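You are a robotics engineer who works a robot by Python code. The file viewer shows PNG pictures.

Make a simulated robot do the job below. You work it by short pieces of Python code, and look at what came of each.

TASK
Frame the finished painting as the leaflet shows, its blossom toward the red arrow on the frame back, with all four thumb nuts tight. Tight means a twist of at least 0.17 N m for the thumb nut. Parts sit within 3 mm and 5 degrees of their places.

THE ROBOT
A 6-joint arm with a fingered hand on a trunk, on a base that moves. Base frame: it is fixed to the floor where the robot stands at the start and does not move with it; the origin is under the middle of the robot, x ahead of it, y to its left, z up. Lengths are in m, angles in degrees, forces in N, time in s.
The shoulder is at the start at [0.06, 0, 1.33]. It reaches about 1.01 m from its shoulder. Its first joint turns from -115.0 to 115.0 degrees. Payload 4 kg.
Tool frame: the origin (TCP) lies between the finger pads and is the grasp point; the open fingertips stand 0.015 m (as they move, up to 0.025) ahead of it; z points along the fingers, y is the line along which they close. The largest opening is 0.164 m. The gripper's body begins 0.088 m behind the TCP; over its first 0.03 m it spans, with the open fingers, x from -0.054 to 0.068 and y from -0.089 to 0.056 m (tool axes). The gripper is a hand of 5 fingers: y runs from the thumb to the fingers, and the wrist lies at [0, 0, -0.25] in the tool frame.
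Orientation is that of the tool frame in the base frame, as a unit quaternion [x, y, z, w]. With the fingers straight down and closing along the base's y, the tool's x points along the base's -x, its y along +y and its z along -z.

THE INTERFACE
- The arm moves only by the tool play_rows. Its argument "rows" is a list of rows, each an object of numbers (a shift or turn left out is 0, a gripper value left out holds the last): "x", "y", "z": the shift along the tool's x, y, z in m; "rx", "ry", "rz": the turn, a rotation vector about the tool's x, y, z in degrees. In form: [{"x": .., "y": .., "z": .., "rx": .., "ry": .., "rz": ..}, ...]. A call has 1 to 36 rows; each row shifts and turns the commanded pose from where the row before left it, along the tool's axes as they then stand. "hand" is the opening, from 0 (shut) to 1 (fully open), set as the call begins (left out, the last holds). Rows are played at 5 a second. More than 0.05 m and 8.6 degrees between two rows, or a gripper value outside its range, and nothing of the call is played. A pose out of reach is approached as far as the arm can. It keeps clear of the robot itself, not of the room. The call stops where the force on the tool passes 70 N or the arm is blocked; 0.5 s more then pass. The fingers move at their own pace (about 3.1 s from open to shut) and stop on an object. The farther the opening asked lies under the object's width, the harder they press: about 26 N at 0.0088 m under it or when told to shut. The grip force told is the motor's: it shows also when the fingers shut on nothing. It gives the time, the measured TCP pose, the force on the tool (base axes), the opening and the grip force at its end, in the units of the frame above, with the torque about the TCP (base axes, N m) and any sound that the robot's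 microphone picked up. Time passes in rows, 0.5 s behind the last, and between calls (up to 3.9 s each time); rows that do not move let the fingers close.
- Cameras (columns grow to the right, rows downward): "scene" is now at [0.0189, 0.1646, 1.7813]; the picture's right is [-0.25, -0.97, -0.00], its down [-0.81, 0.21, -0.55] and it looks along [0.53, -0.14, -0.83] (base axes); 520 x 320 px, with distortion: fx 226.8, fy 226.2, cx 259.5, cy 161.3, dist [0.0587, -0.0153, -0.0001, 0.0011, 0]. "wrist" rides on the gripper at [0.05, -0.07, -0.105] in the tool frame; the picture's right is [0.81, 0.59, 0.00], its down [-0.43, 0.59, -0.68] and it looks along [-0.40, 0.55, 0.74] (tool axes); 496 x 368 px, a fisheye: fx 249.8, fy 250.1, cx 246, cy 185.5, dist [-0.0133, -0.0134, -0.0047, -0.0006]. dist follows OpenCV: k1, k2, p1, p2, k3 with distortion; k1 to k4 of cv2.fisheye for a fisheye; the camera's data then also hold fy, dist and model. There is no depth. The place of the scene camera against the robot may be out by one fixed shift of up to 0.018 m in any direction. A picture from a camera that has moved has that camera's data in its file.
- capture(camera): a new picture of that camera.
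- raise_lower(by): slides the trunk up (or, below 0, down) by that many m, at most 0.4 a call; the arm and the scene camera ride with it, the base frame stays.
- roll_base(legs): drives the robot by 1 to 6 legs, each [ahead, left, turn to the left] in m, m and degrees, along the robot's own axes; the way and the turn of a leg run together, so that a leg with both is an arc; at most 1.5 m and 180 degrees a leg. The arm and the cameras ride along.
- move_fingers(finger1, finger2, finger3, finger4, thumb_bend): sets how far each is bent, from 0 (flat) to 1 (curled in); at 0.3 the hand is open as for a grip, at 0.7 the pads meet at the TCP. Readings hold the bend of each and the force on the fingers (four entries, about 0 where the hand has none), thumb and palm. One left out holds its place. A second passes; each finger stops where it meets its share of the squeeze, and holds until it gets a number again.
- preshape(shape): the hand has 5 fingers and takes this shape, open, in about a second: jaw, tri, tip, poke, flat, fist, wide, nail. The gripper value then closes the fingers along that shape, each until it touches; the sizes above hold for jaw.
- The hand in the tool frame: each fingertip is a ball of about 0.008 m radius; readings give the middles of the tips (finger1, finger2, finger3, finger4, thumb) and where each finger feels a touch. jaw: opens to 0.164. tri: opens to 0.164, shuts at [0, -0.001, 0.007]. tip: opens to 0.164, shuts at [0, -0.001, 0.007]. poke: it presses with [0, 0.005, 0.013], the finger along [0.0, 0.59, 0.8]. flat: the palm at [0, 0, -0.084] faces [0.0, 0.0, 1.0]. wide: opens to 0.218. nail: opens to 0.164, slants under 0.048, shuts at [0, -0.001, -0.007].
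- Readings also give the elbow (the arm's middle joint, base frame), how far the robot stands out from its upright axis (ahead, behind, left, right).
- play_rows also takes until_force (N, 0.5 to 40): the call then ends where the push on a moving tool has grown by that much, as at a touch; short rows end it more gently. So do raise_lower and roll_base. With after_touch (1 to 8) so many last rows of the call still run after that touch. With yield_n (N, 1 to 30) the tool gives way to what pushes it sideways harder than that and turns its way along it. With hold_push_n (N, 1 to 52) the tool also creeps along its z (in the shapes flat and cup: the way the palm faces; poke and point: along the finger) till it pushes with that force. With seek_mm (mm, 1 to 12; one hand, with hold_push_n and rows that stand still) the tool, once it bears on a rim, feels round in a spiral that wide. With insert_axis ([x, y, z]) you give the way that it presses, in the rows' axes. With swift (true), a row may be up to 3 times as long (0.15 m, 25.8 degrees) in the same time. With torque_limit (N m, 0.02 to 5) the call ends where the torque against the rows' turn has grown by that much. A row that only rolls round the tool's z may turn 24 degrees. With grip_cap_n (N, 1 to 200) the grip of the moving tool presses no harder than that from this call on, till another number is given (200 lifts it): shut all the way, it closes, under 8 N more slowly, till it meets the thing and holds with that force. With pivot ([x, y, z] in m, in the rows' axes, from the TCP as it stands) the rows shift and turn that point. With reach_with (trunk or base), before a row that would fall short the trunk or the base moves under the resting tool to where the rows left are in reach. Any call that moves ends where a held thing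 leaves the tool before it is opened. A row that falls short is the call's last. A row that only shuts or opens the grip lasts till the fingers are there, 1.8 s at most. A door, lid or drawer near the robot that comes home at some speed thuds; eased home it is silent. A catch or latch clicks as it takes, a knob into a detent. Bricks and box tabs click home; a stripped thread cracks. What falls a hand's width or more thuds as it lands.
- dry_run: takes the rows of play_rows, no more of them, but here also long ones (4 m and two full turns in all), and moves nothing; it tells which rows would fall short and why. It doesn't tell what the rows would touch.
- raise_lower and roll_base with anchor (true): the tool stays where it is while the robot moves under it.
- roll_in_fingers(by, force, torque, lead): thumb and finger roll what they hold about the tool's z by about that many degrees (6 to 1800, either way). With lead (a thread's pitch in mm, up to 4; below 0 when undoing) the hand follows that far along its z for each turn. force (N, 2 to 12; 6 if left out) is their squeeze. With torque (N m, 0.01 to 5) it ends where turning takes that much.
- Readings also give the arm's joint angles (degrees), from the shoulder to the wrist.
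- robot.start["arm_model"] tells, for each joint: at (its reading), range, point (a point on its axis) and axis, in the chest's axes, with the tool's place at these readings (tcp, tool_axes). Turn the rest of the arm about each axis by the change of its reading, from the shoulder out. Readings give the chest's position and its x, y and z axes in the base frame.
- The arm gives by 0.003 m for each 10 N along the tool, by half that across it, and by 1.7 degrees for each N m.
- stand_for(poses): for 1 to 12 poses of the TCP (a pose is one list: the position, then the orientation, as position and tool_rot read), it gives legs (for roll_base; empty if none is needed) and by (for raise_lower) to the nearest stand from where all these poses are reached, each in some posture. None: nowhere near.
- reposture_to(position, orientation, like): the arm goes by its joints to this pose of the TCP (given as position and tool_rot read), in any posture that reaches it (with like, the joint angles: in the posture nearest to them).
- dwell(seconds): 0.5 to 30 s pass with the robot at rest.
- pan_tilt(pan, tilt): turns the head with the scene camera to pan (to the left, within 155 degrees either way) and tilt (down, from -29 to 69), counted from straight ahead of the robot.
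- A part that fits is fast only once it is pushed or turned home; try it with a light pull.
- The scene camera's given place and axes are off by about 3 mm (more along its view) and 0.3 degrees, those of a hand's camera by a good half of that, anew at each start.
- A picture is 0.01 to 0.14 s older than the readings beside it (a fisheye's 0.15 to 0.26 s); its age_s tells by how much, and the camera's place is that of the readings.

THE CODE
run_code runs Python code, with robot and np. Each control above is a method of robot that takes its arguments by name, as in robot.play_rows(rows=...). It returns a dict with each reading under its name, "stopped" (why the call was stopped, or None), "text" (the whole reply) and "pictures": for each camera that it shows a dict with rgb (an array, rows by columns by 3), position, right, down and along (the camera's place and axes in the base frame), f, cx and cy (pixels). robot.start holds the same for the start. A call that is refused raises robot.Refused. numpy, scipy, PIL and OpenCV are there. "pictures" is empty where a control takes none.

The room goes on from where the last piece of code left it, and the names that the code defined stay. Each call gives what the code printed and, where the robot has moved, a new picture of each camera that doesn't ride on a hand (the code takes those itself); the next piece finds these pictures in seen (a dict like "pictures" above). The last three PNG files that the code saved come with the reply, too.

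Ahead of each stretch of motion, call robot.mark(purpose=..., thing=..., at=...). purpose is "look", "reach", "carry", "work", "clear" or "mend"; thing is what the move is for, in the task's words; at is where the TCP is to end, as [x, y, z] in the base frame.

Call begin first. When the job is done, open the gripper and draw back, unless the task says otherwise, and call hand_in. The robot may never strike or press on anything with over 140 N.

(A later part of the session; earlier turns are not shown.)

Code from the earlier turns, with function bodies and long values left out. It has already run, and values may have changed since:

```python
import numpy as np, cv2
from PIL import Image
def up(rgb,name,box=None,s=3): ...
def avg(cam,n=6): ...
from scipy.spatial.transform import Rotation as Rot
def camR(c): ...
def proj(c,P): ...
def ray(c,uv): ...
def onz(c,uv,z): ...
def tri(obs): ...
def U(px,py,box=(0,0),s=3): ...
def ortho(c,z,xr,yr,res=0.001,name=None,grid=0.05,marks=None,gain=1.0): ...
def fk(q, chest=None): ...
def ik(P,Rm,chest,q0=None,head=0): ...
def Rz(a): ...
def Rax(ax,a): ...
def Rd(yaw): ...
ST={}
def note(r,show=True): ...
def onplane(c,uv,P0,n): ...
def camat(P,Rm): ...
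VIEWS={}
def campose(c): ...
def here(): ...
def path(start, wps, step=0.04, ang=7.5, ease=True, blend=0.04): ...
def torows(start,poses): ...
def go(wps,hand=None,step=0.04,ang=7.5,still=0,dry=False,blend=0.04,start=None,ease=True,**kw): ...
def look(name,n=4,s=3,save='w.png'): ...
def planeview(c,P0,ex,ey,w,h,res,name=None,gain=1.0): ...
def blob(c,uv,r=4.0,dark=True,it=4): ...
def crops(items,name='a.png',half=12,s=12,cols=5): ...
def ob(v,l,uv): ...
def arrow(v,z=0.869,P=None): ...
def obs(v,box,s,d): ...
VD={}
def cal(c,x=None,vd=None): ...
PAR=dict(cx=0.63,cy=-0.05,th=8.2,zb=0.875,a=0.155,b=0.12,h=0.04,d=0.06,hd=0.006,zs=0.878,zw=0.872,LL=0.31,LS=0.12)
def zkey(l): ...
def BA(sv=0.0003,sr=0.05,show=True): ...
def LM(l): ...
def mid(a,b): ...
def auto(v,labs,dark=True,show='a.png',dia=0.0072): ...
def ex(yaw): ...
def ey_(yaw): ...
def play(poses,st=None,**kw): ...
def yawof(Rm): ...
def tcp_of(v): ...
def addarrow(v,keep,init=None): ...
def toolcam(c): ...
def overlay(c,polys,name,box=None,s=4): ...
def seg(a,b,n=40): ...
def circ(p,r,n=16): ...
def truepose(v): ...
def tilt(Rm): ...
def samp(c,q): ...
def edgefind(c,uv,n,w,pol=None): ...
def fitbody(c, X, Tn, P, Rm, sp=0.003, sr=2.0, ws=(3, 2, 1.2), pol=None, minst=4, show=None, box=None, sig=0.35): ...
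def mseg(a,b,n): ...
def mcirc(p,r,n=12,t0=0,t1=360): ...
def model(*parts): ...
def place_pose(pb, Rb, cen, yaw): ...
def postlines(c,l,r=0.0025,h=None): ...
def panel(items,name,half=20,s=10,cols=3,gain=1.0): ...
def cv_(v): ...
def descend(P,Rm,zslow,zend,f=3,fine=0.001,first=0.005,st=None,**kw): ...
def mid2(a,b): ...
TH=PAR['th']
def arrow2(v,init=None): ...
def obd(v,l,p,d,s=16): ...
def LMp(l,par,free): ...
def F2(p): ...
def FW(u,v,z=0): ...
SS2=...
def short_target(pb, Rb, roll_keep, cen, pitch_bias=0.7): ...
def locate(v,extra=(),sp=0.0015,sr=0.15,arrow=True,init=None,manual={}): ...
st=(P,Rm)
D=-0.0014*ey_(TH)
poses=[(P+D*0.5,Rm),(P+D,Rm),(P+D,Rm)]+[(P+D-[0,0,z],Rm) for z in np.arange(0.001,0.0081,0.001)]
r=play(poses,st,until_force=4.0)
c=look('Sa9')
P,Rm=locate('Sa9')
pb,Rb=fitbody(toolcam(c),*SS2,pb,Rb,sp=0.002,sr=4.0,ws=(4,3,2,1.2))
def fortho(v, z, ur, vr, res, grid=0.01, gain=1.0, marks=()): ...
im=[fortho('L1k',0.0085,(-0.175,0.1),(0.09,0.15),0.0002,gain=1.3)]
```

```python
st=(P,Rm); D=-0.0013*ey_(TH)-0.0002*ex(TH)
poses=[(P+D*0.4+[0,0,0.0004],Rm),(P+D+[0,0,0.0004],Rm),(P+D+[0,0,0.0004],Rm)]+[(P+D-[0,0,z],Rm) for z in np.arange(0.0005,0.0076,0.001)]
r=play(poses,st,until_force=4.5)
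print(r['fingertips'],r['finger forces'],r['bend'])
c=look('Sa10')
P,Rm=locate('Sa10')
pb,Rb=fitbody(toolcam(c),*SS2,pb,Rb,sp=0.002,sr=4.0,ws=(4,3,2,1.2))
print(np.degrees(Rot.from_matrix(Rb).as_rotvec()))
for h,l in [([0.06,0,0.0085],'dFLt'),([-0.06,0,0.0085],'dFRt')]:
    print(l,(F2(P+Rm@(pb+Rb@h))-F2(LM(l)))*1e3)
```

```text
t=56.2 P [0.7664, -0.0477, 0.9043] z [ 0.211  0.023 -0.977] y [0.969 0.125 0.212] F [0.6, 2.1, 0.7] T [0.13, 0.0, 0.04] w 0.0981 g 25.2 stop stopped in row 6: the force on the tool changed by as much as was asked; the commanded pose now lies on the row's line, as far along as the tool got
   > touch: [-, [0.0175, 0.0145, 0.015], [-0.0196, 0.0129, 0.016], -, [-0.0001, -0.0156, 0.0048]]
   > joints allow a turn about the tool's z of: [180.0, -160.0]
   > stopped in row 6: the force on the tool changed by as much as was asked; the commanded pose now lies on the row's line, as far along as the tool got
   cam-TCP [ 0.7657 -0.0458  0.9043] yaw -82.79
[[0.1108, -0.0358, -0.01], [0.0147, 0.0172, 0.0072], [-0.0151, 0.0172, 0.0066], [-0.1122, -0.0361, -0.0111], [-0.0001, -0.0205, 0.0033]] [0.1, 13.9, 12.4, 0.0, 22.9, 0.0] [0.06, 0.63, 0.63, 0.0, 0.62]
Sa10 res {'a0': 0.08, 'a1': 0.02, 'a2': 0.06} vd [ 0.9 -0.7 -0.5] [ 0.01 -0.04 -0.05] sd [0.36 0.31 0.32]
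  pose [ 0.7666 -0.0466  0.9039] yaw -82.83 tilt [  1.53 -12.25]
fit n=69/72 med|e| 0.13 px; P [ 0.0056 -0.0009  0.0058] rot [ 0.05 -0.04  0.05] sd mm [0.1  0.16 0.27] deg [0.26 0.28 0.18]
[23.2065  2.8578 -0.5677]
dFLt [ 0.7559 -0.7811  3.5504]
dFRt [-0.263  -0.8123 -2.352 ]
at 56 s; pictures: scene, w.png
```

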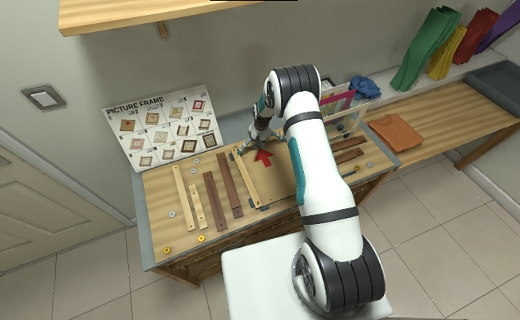

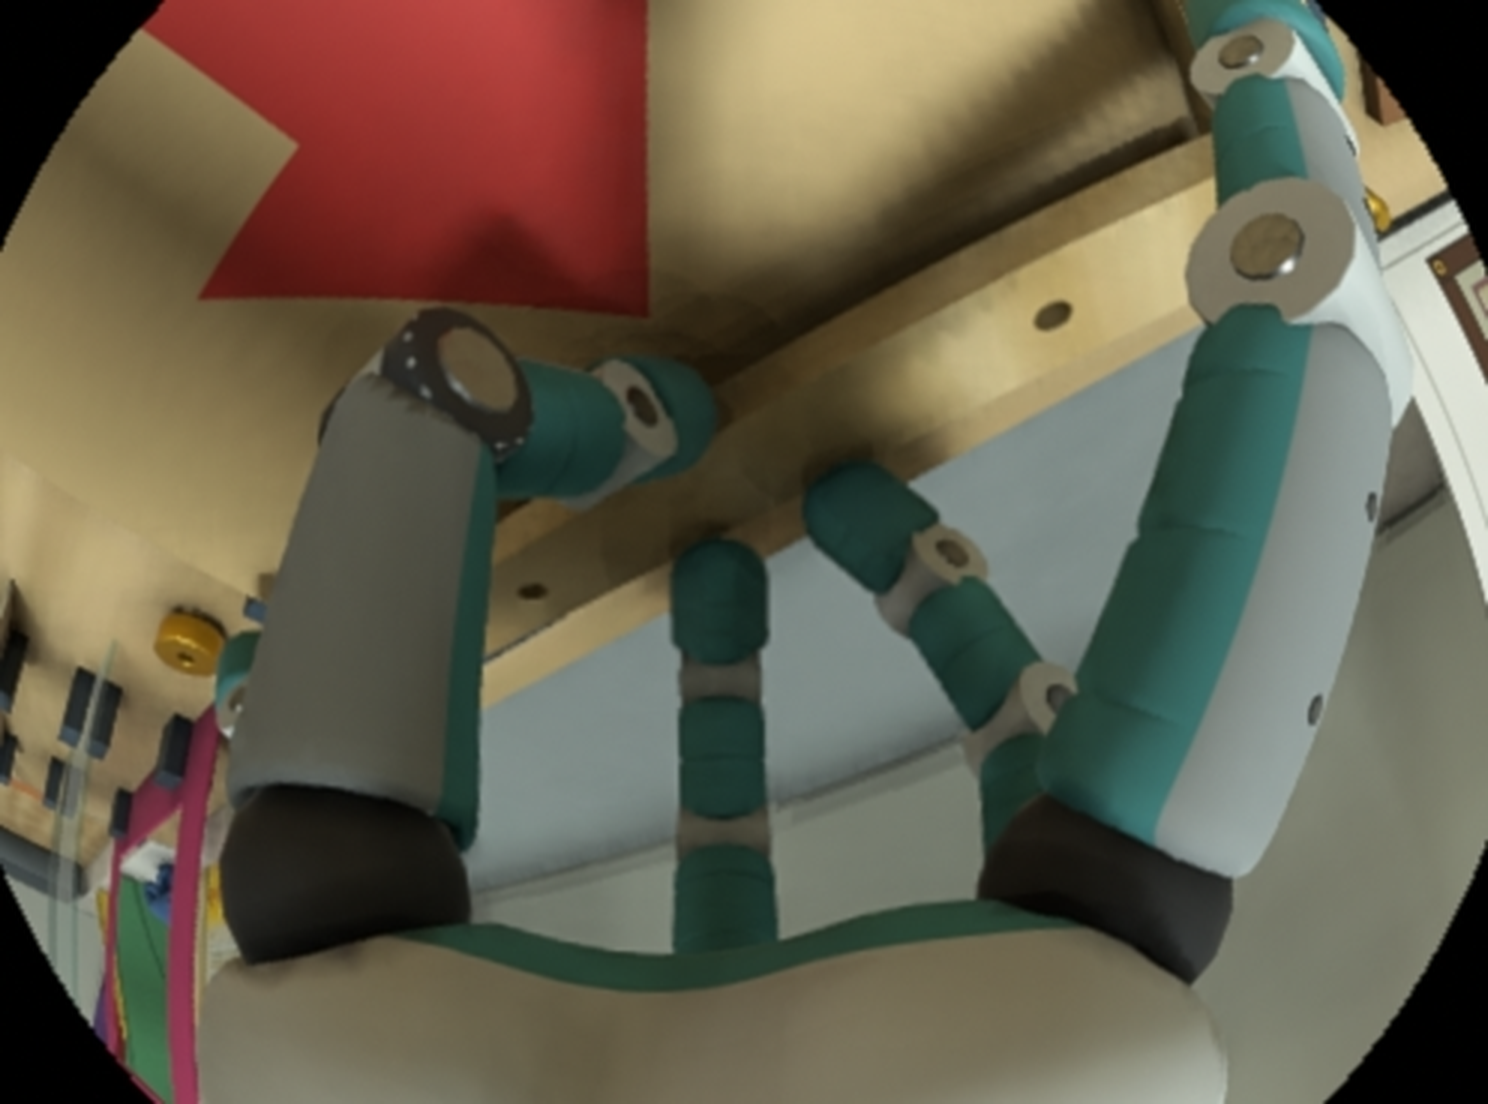

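```python
st=(P,Rm)
Rb_=Rax([0,1,0],-0.5)@Rb
def SP(u,v,z,roll=11): return short_target(pb,Rb_,roll,FW(u,v,z))
poses=[SP(0.1502,-0.001,0.0098),SP(0.1502,-0.002,0.0115),SP(0.1502,-0.0028,0.0115),SP(0.1502,-0.0028,0.010),SP(0.1502,-0.0028,0.0085),SP(0.1502,-0.0028,0.0085),
       SP(0.1502,-0.0017,0.0085),SP(0.1502,-0.0005,0.0085),SP(0.1502,0.0007,0.0085),SP(0.1502,0.0007,0.0085)]
r=play(poses,st,until_force=4.5,still=1)
c=look('Sa11')
P,Rm=locate('Sa11')
pb,Rb=fitbody(toolcam(c),*SS2,pb,Rb,sp=0.002,sr=4.0,ws=(4,3,2,1.2))
print(np.degrees(Rot.from_matrix(Rb).as_rotvec()))
for h,l in [([0.06,0,0.0085],'dFLt'),([-0.06,0,0.0085],'dFRt')]:
    print(l,(F2(P+Rm@(pb+Rb@h))-F2(LM(l)))*1e3)
im=[fortho(v,0.0085,(0.10,0.175),(0.075,0.14),0.00016,gain=1.2) for v in ['Sa10','Sa11']]
Image.fromarray(np.hstack(im)).save('a.png')
```

```text
t=58.1 P [0.7669, -0.051, 0.9057] z [ 0.215 -0.008 -0.977] y [0.968 0.133 0.212] F [-0.6, 0.4, 3.0] T [0.14, 0.02, 0.01] w 0.0981 g 25.3 stop stopped in row 7: the force on the tool changed by as much as was asked; the commanded pose now lies on the row's line, as far along as the tool got
   > touch: [-, [0.0155, 0.0139, 0.0142], [-0.0192, 0.0129, 0.016], -, [0.0, -0.0151, 0.0049]]
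   > joints allow a turn about the tool's z of: [180.0, -160.0]
   > stopped in row 7: the force on the tool changed by as much as was asked; the commanded pose now lies on the row's line, as far along as the tool got
   cam-TCP [ 0.7674 -0.0496  0.9079] yaw -82.64
Sa11 res {'a0': 0.07, 'a1': 0.06, 'a2': 0.06} vd [-0.2  0.2 -1.7] [ 0.04 -0.01 -0.04] sd [0.35 0.32 0.32]
  pose [ 0.7671 -0.0494  0.9062] yaw -82.68 tilt [ -0.53 -12.4 ]
fit n=69/72 med|e| 0.14 px; P [ 0.0055 -0.0009  0.0055] rot [0.48 0.36 0.09] sd mm [0.1  0.17 0.28] deg [0.27 0.29 0.18]
[23.6803  3.2355 -0.5379]
dFLt [ 0.5062 -4.1033  4.1147]
dFRt [-0.2817 -4.2594  1.8111]
at 58 s; pictures: scene, w.png, a.png
```

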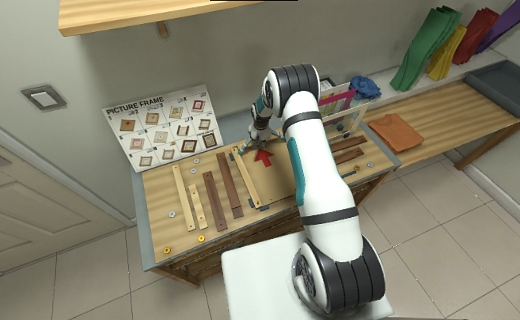

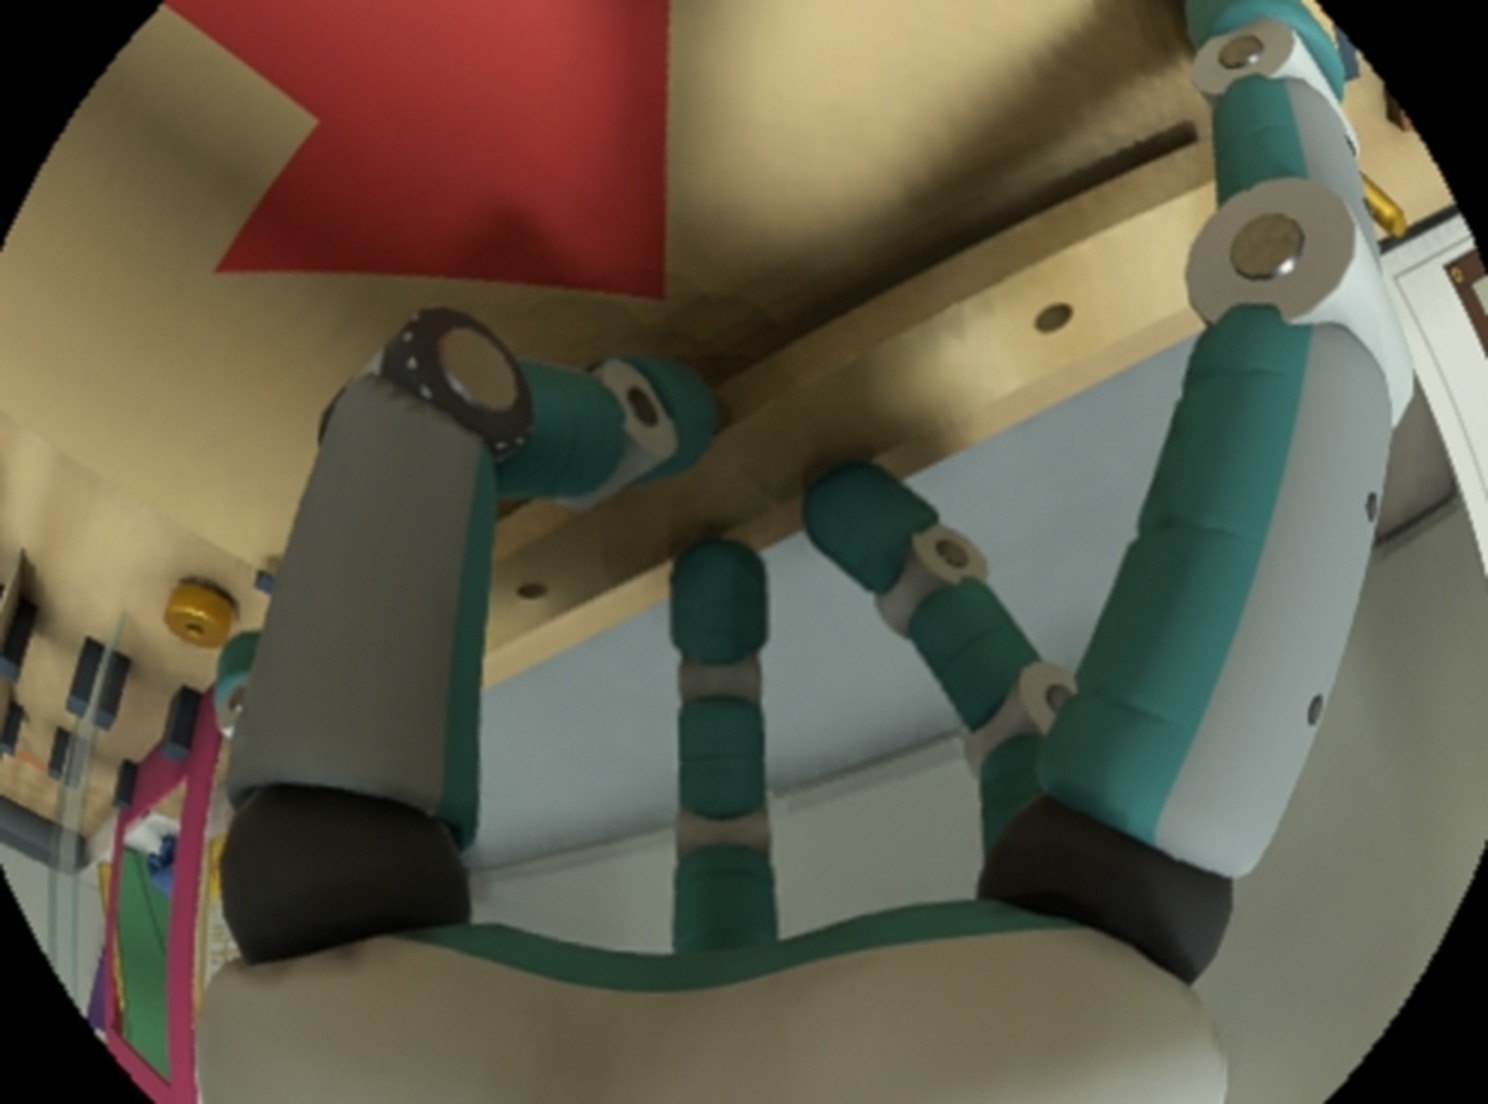

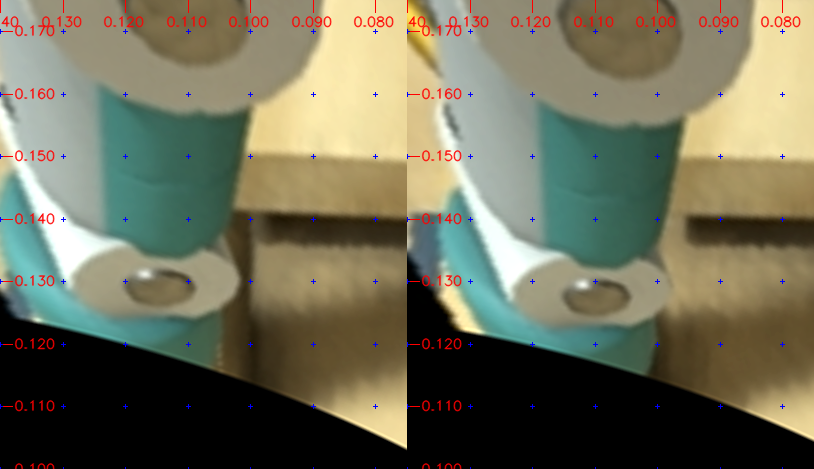

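```python
st=(P,Rm)
R1=Rz(0.45)@Rm; D=0.0040*ey_(TH)-0.0005*ex(TH); upz=np.array([0,0,0.0012])
poses=[(P+upz+D*0.2,R1),(P+upz+D*0.6,R1),(P+upz+D,R1),(P+upz+D,R1)]+[(P+D-[0,0,z],R1) for z in np.arange(0,0.0081,0.001)]
r=play(poses,st,until_force=4.0)
c=look('Sa12')
def report(v,labs=('dFLt','dFRt'),M=None,L=0.06,**kw):
    global P,Rm,pb,Rb
    P,Rm=locate(v,**kw)
    pb,Rb=fitbody(toolcam(VIEWS[v]),*(M or SS2),pb,Rb,sp=0.002,sr=3.0,ws=(4,3,2,1.2))
    print('  in hand',np.degrees(Rot.from_matrix(Rb).as_rotvec()).round(2))
    for h,l in zip(([L,0,0.0085],[-L,0,0.0085]),labs): print('  ',l,((F2(P+Rm@(pb+Rb@h))-F2(LM(l)))*1e3).round(2))
report('Sa12')
```

```text
t=60.1 P [0.7653, -0.0452, 0.9055] z [ 0.212 -0.007 -0.977] y [0.967 0.143 0.209] F [-0.4, 0.7, 1.6] T [0.1, 0.01, 0.0] w 0.0981 g 25.0 stop stopped in row 7: the force on the tool changed by as much as was asked; the commanded pose now lies on the row's line, as far along as the tool got
   > touch: [-, [0.0159, 0.0134, 0.0156], [-0.0194, 0.0138, 0.0156], -, [-0.0005, -0.0146, 0.0052]]
   > joints allow a turn about the tool's z of: [180.0, -160.0]
   > stopped in row 7: the force on the tool changed by as much as was asked; the commanded pose now lies on the row's line, as far along as the tool got
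   cam-TCP [ 0.7653 -0.0449  0.907 ] yaw -82.15
Sa12 res {'a0': 0.02, 'a1': 0.09, 'a2': 0.05} vd [ 0.5  0.  -1.1] [ 0.02 -0.01  0.02] sd [0.35 0.31 0.33]
  pose [ 0.7658 -0.0448  0.9059] yaw -82.13 tilt [ -0.33 -12.38]
fit n=70/72 med|e| 0.14 px; P [ 0.0054 -0.0008  0.0056] rot [-0.06  0.05  0.18] sd mm [0.11 0.17 0.28] deg [0.25 0.29 0.18]
  in hand [23.61  3.32 -0.37]
   dFLt [-0.5   0.47  3.9 ]
   dFRt [-0.48  0.32  1.25]
at 60 s; pictures: scene, w.png
```

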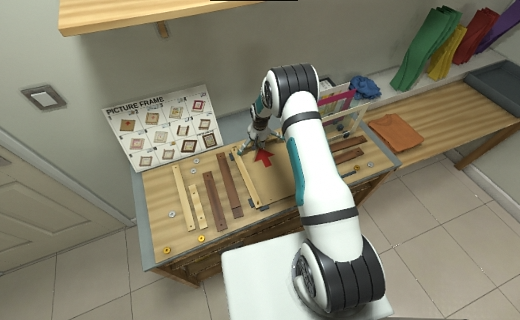

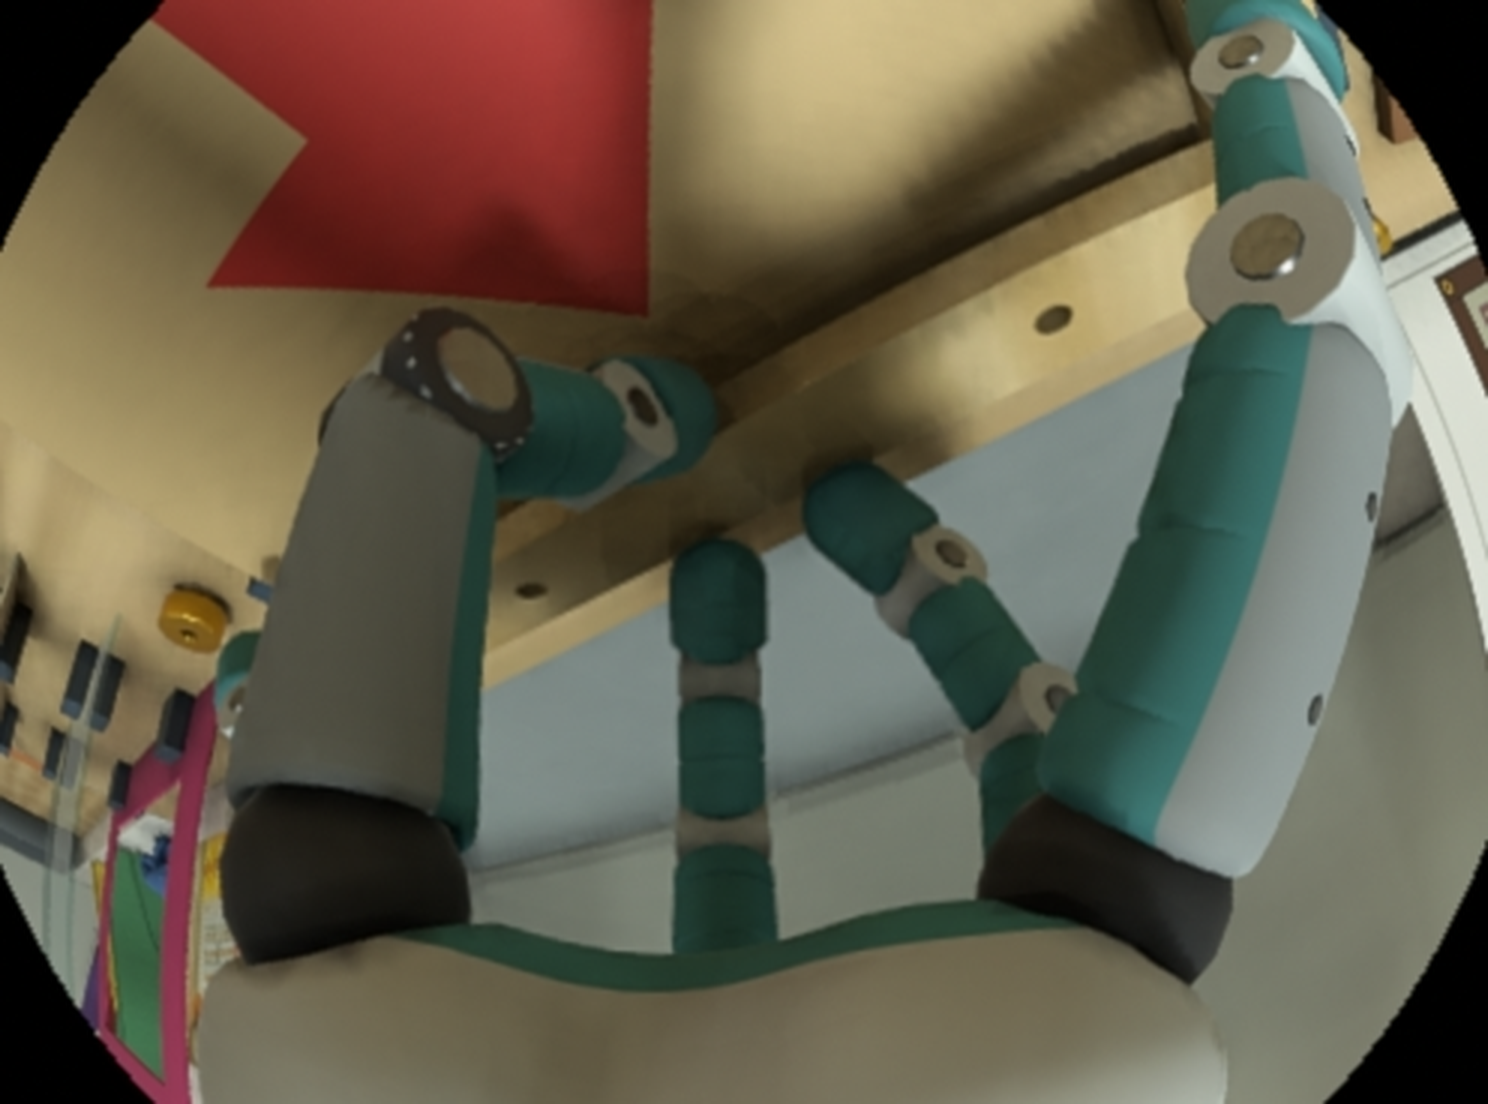

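```python
VD['Sa2']=np.zeros(6)
_=locate('Sa2',['Saf','San','w2'],arrow=False)
def edgepos(c,a,b,n,dirv,w=3):
    # measured sideways offsets (m, along dirv) of a model edge a-b
    X,Tn=mseg(a,b,n); uv=proj(c,X); t=proj(c,X+1e-4*Tn)-uv; t/=np.linalg.norm(t,axis=1)[:,None]; nn=np.stack([-t[:,1],t[:,0]],1)
    o,s=edgefind(c,uv,nn,w); k=((proj(c,X+1e-4*np.array(dirv))-uv)*nn).sum(1)/1e-4
    return (o/k*1e3).round(2)
m,yw=mid('Saf','San'); Rs=Rd(yw)
for v in ['Sa1','Sa2']:
    cc=cv_(v); W=lambda p:m+Rs@p
    print(v,'+y edge',edgepos(cc,W([0.04,.015,0]),W([0.08,.015,0]),6,Rs[:,1]),edgepos(cc,W([-0.06,.015,0]),W([-0.035,.015,0]),4,Rs[:,1]))
    print('   -y top',edgepos(cc,W([0.015,-.015,0]),W([0.08,-.015,0]),6,Rs[:,1],2),'bottom dz',edgepos(cc,W([0.015,-.015,0.009]),W([0.08,-.015,0.009]),6,Rs[:,2],2))
cc=cv_('Sa1'); print('end',edgepos(cc,W([0.105,-.012,0]),W([0.105,0.005,0]),5,Rs[:,0]))
im=[fortho('Sa12',0.016,(0.125,0.185),(-0.09,0.12),0.00014,gain=1.6)]
Image.fromarray(np.hstack(im)).save('a.png')
```

```text
Sa2 res {'Saf': 0.05, 'San': 0.05, 'w2': 0.03} vd [ 1.1  0.8 -0.8] [ 0.03 -0.03 -0.02] sd [0.34 0.32 0.2 ]
  pose [0.6493 0.4057 0.8849] yaw 11.85 tilt [-0.05 -0.12]
Sa1 +y edge [ 0.04  0.04 -0.15 -0.29  0.   -0.03] [-0.17 -0.16 -0.08  0.06]
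   -y top [0.09 0.09 0.04 0.17 0.05 0.22] bottom dz [ 0.05 -0.12 -0.51 -0.63 -0.38 -3.26]
Sa2 +y edge [ 0.05 -0.03  0.    1.67  0.05  0.09] [-0.16 -0.06 -0.01 -0.13]
   -y top [0.08 0.14 0.07 0.09 0.1  0.15] bottom dz [-0.32 -0.24 -0.39 -0.26  2.24 -1.56]
end [-1.06 -1.05 -1.15 -1.23 -1.23]
at 60 s; pictures: a.png
```

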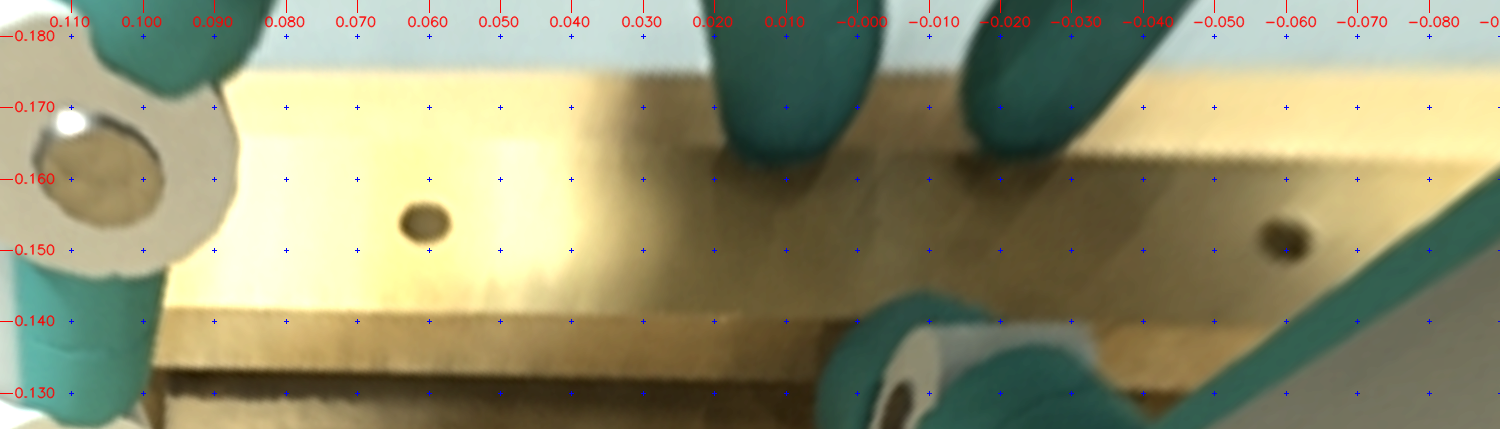

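```python
st=(P,Rm)
R1=Rz(1.25)@Rm; D=-0.0003*ey_(TH)-0.0010*ex(TH); upz=np.array([0,0,0.0004])
poses=[(P+upz+D*0.4,Rz(.5)@Rm),(P+upz+D*0.8,Rz(1.0)@Rm),(P+upz+D,R1),(P+D,R1)]+[(P+D-[0,0,z],R1) for z in np.arange(0.0005,0.0081,0.001)]
r=play(poses,st,until_force=4.0)
c=look('Sa13')
report('Sa13')
Image.fromarray(fortho('Sa13',0.0125,(0.125,0.185),(-0.09,0.12),0.00014,gain=1.4)).save('a.png')
```

```text
t=63.0 P [0.7635, -0.0465, 0.9014] z [ 0.21   0.002 -0.978] y [0.965 0.161 0.208] F [1.3, 0.4, 1.4] T [0.11, -0.02, 0.02] w 0.0981 g 24.8 stop stopped in row 12: the force on the tool changed by as much as was asked; the commanded pose now lies on the row's line, as far along as the tool got
   > touch: [-, [0.0164, 0.014, 0.0142], [-0.0187, 0.0129, 0.0161], -, [-0.0006, -0.0142, 0.0049]]
   > joints allow a turn about the tool's z of: [180.0, -160.0]
   > stopped in row 12: the force on the tool changed by as much as was asked; the commanded pose now lies on the row's line, as far along as the tool got
   cam-TCP [ 0.7647 -0.0463  0.902 ] yaw -80.96
Sa13 res {'a0': 0.02, 'a1': 0.11, 'a2': 0.07} vd [ 0.2  0.6 -1.2] [0.02 0.01 0.06] sd [0.34 0.3  0.31]
  pose [ 0.7649 -0.0456  0.9008] yaw -80.91 tilt [  0.02 -12.29]
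fit n=71/72 med|e| 0.14 px; P [ 0.0054 -0.0007  0.0061] rot [-0.74 -0.38  0.25] sd mm [0.1  0.17 0.27] deg [0.26 0.29 0.18]
  in hand [22.87  2.99 -0.07]
   dFLt [-2.26 -0.18 -1.89]
   dFRt [-0.27 -0.32 -4.07]
at 63 s; pictures: scene, w.png, a.png
```

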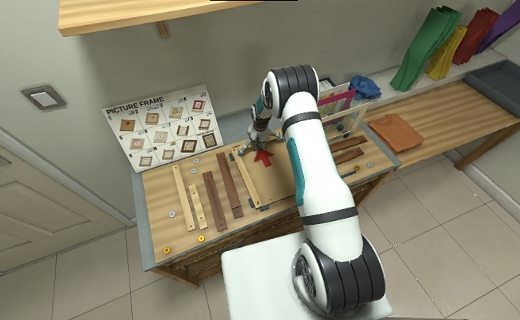

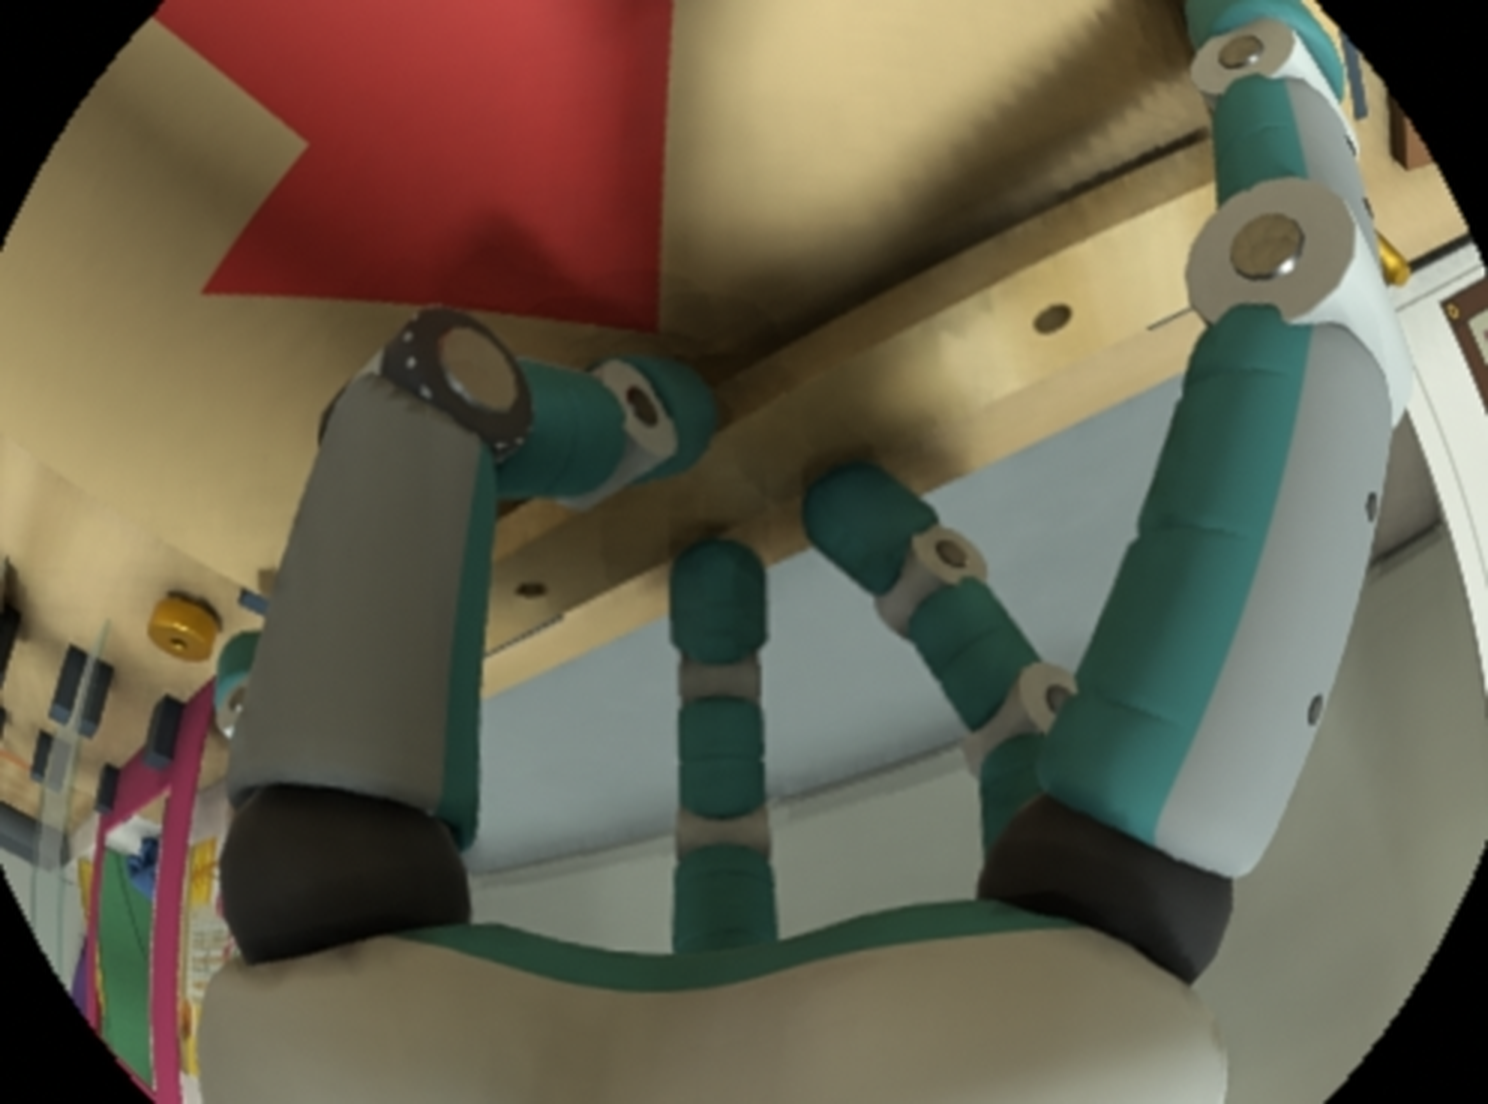

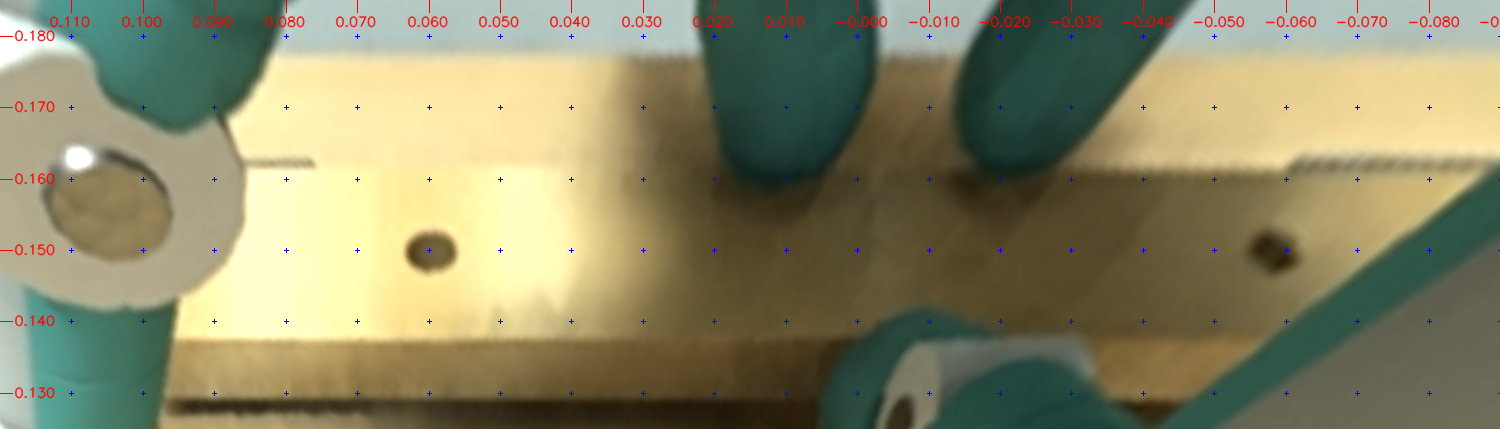

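```python
robot.mark(purpose='clear',thing='first short spacer strip',at=[P[0]-0.01,P[1],P[2]+0.05])
st=(P,Rm)
poses=[(P+[0,0,0.001],Rm),(P+[0,0,0.003],Rm),(P+[0,0,0.008],Rm)]+path((P+[0,0,0.008],Rm),[(P+[0,0,0.03],Rm),(P+[-0.02,0.01,0.065],Rd(-72))],step=0.015,ang=4)
r=play(poses,st,hand=0.24,still=2)
c=look('Sa14')
P,Rm=locate('Sa14')
Image.fromarray(fortho('Sa14',0.009,(0.10,0.185),(-0.14,0.15),0.00018,gain=1.2)).save('a.png')
```

```text
t=65.6 P [0.7454, -0.0368, 0.9655] z [-0.001 -0.002 -1.   ] y [ 0.95   0.313 -0.002] F [0.3, -0.8, -0.4] T [0.0, -0.05, 0.01] w 0.0394 g 0.0 stop None
   > mean force: [-0.32, -0.29, -0.2]
   > joints allow a turn about the tool's z of: [190.0, -150.0]
   cam-TCP [ 0.7453 -0.0359  0.9663] yaw -71.74
Sa14 res {'a0': 0.2, 'a1': 0.1, 'a2': 0.12, 'a5': 0.04, 'a6': 0.17} vd [-1.   0.7 -0.8] [ 0.04  0.   -0.01] sd [0.49 0.5  0.49]
  pose [ 0.7443 -0.0351  0.9655] yaw -71.75 tilt [ 0.08 -0.07]
at 66 s; pictures: scene, w.png, a.png
```

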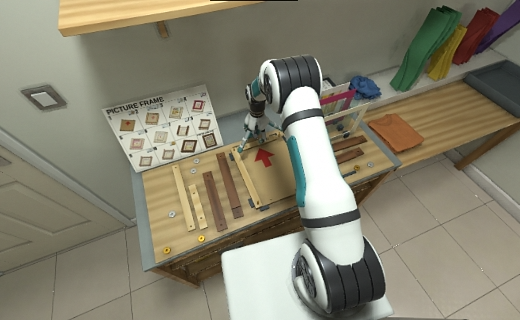

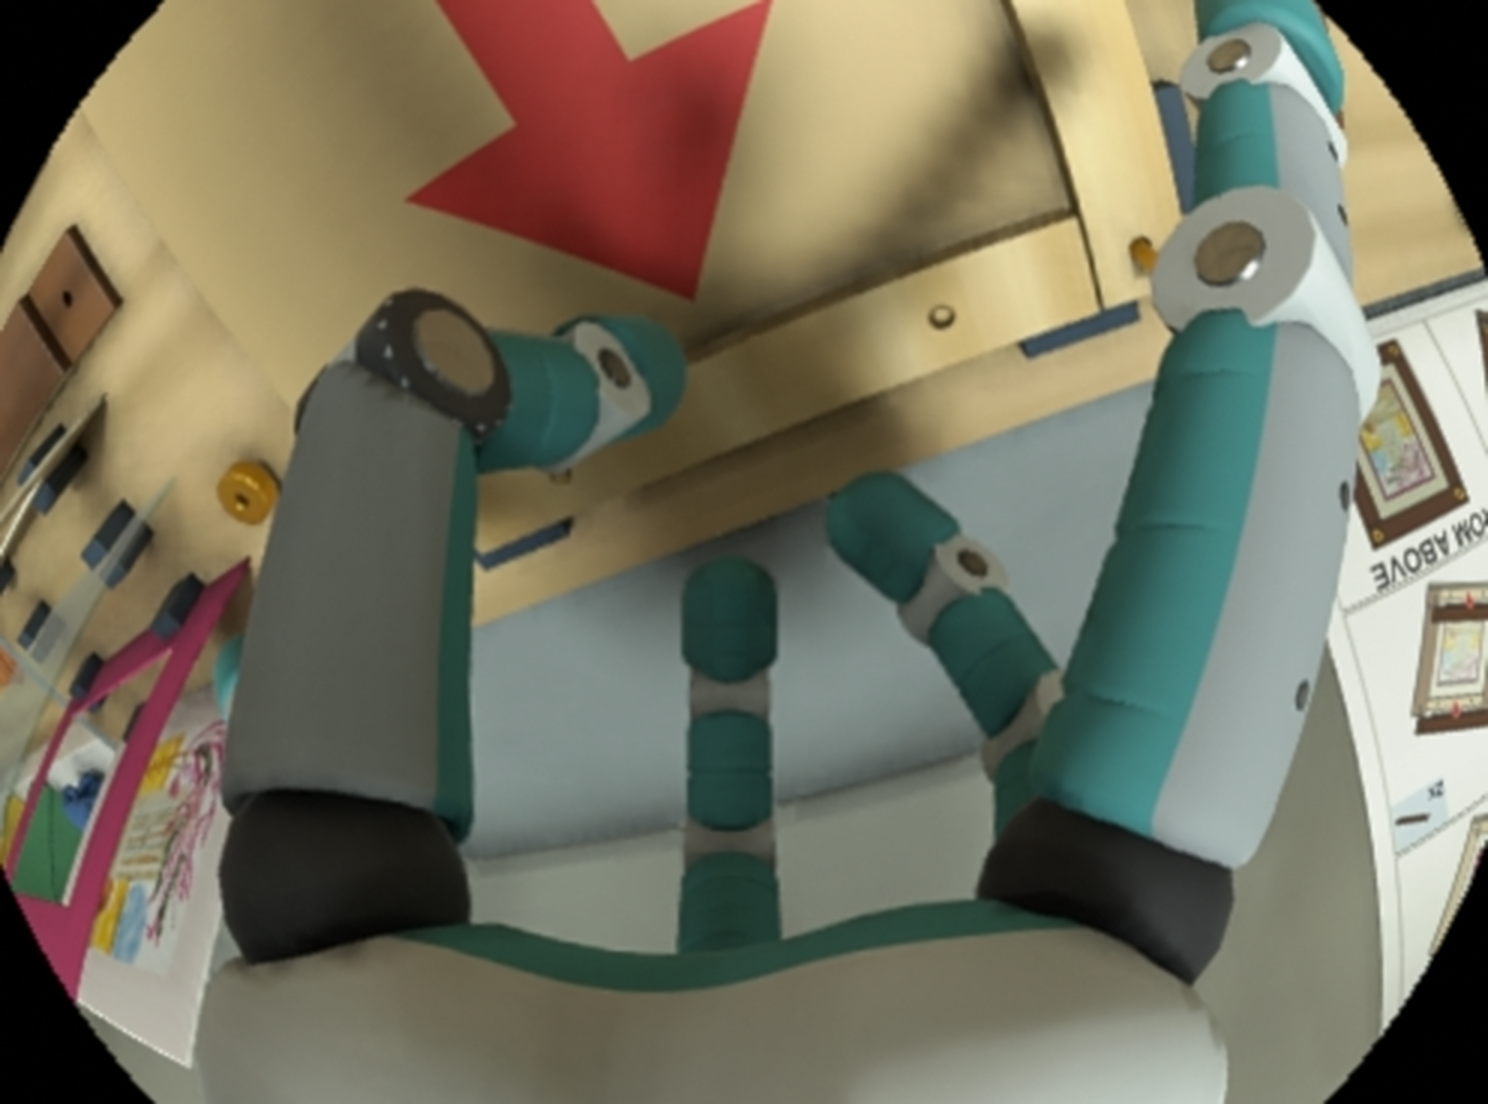

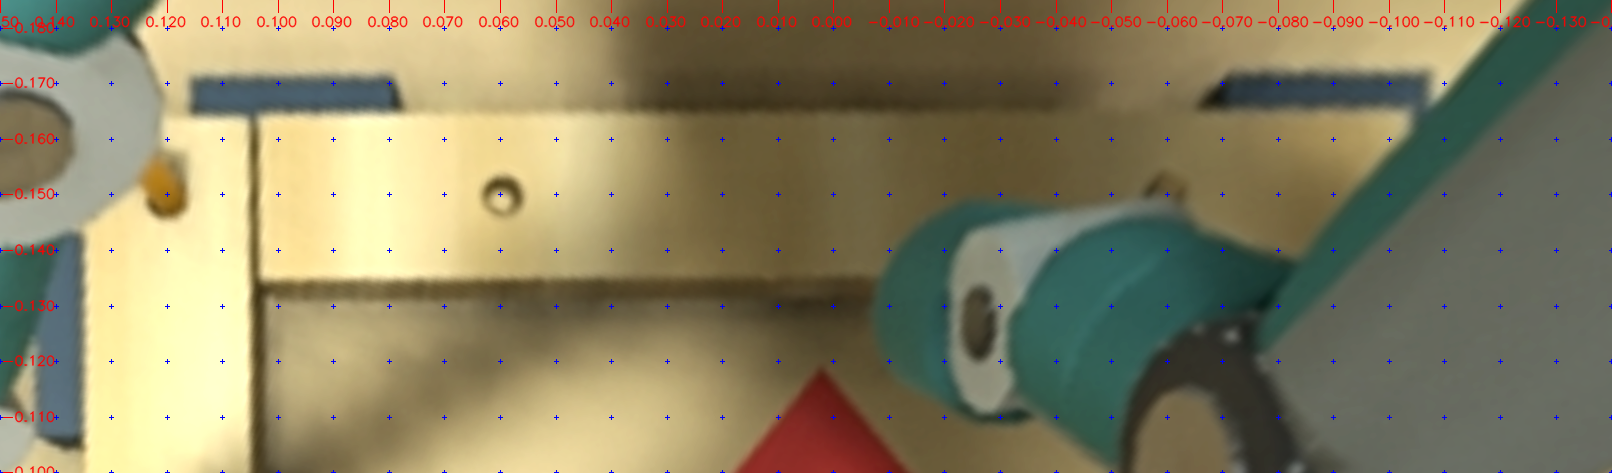

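```python
m,yw=mid('Sbf','Sbn'); print(m,yw)
G=m+0.0011*ey_(yw)+0.005*ex(yw)
robot.mark(purpose='reach',thing='second short spacer strip',at=[G[0],G[1],0.885])
go([((G[0]+0.02,G[1]-0.03,0.96),Rd(yw)),((G[0],G[1],0.91),Rd(yw))],step=0.035,still=2,start=(P,Rm))
print(ST['fingertips'])
c=look('Sb1')
P,Rm=locate('Sb1',['Sbf','Sbn'],arrow=False)
_=ortho(cv_('Sb1'),0.879,(0.42,0.62),(0.22,0.36),0.0002,'a.png',0.01,marks=[LM('Sbf'),LM('Sbn')])
```

```text
[0.5131 0.2815 0.8796] 8.410722308366314
t=69.1 P [0.519, 0.2825, 0.9081] z [ 0.    -0.004 -1.   ] y [-0.136  0.991 -0.004] F [0.8, -0.4, -0.6] T [0.02, 0.0, -0.03] w 0.0394 g 0.1 stop None
   > mean force: [0.46, 0.52, -0.23]
   > joints allow a turn about the tool's z of: [230.0, -110.0]
   cam-TCP [0.5179 0.2826 0.9103] err mm [ 0.  -0.7  0.3] deg [-0.1   0.14 -0.55]
[[0.1122, -0.0361, -0.0113], [0.0163, 0.0223, 0.0073], [-0.0172, 0.0226, 0.0065], [-0.1132, -0.0363, -0.011], [0.0002, -0.0263, 0.0058]]
Sb1 res {'Sbf': 0.03, 'Sbn': 0.04} vd [ 1.4  0.4 -1.4] [-0.01 -0.01 -0.01] sd [0.45 0.39 0.41]
  pose [0.5193 0.283  0.9088] yaw 7.85 tilt [-0.11  0.13]
at 69 s; pictures: scene, w.png, a.png
```

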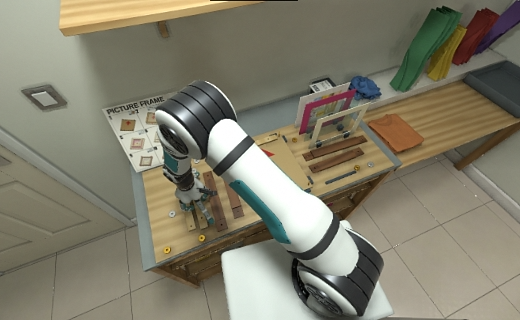

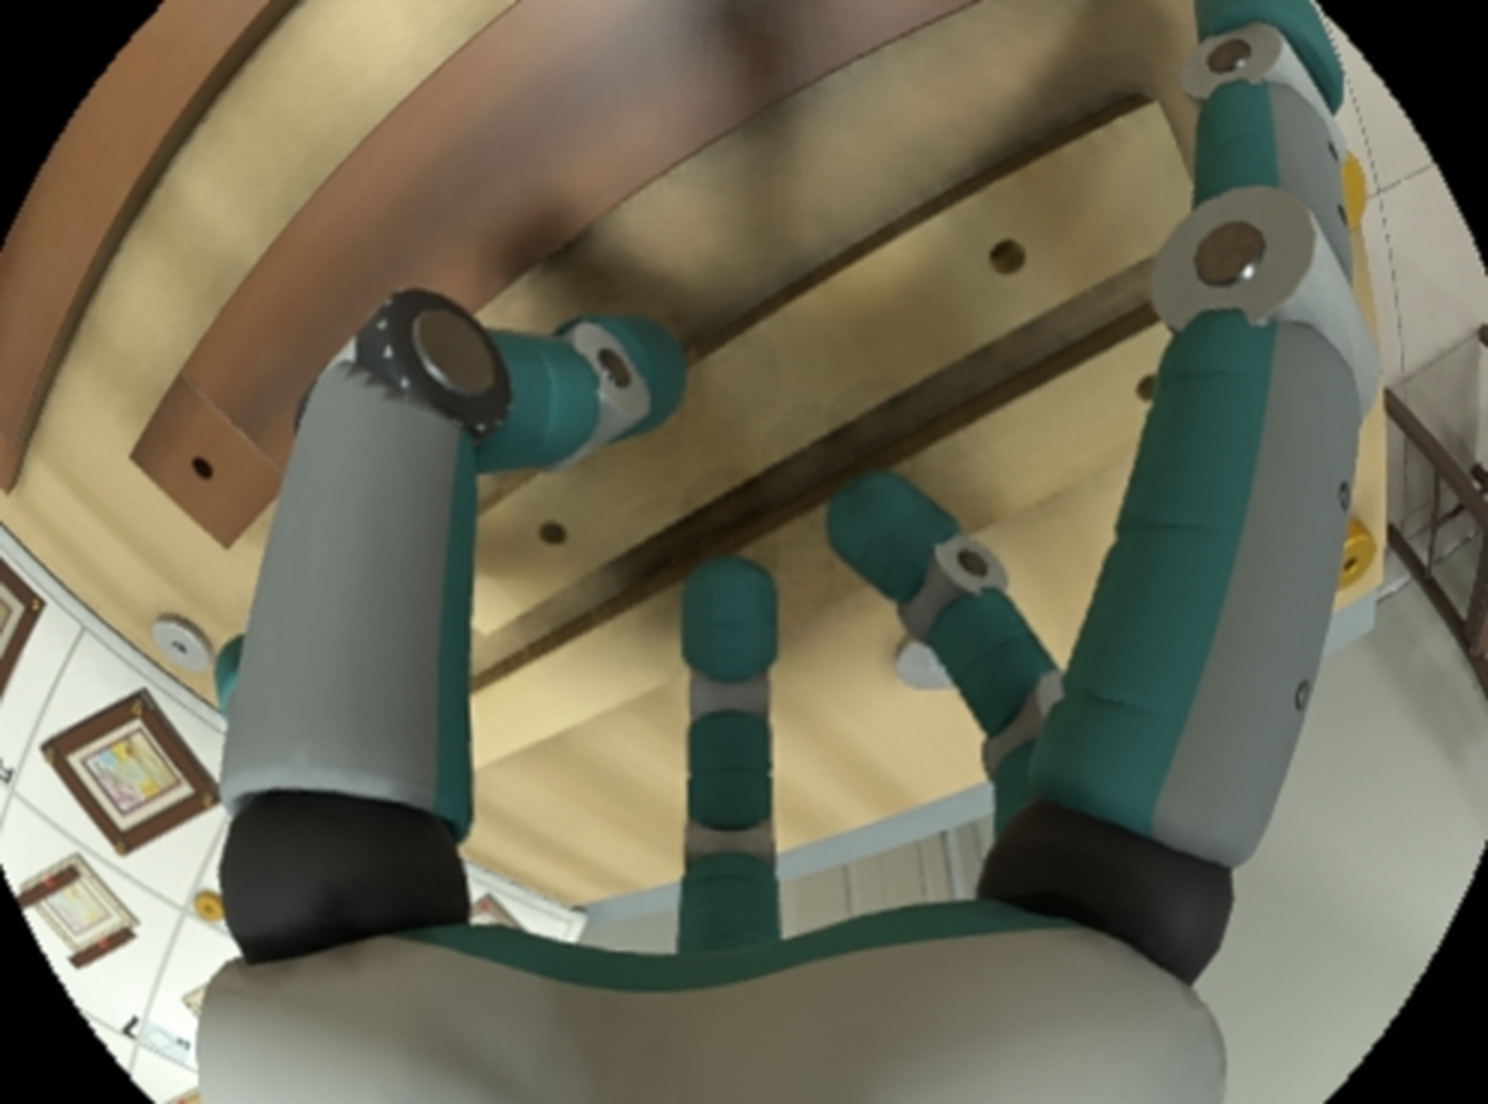

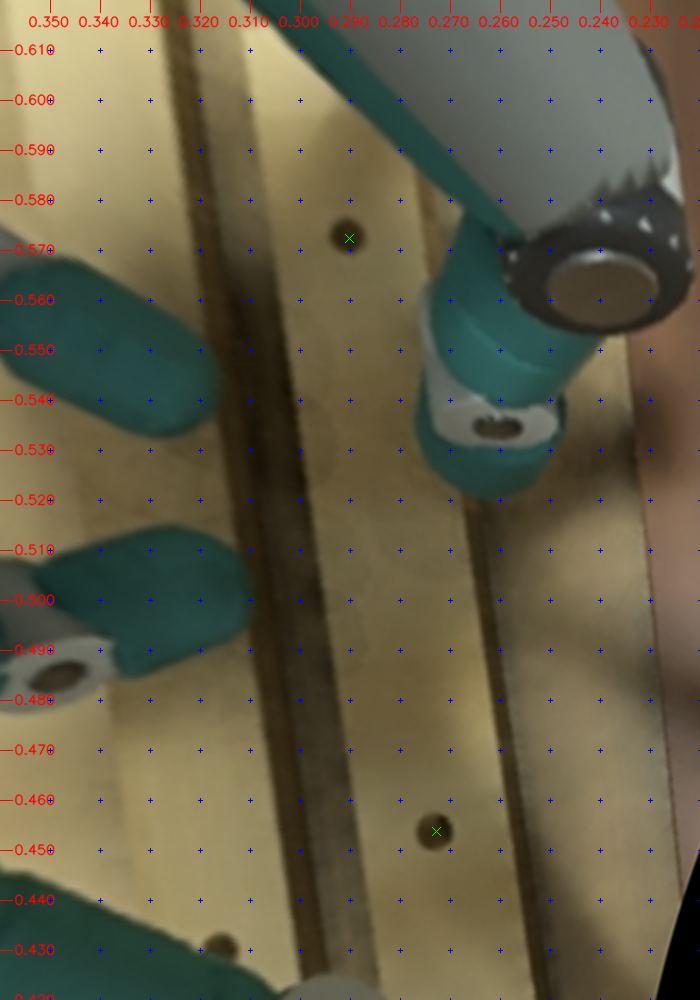

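```python
m=m+np.array([0.0003,0.0003,0]); Rt=Rd(yw)
def GP(dy,z): g=m+dy*ey_(yw)+0.005*ex(yw); g[2]=z; return (g,Rt)
poses=[GP(0,z) for z in (0.905,0.900,0.8955,0.892,0.890)]+[GP(-0.0015,0.8892),GP(-0.003,0.8884),GP(-0.0036,0.8872)]+[GP(-0.0036,z) for z in np.arange(0.886,0.8809,-0.001)]
r=play(poses,(P,Rm),until_force=3)
c=look('Sb2')
```

```text
t=72.2 P [0.5182, 0.2793, 0.8842] z [-0.002 -0.002 -1.   ] y [-0.15   0.989 -0.002] F [0.2, 0.1, 0.5] T [0.03, 0.0, 0.0] w 0.0398 g 0.1 stop stopped in row 13: the force on the tool changed by as much as was asked; the commanded pose now lies on the row's line, as far along as the tool got
   > touch: [-, [0.014, 0.0224, 0.0149], -, -, -]
   > joints allow a turn about the tool's z of: [230.0, -110.0]
   > stopped in row 13: the force on the tool changed by as much as was asked; the commanded pose now lies on the row's line, as far along as the tool got
   cam-TCP [0.518  0.2794 0.8851] yaw 8.57
at 72 s; pictures: scene, w.png
```

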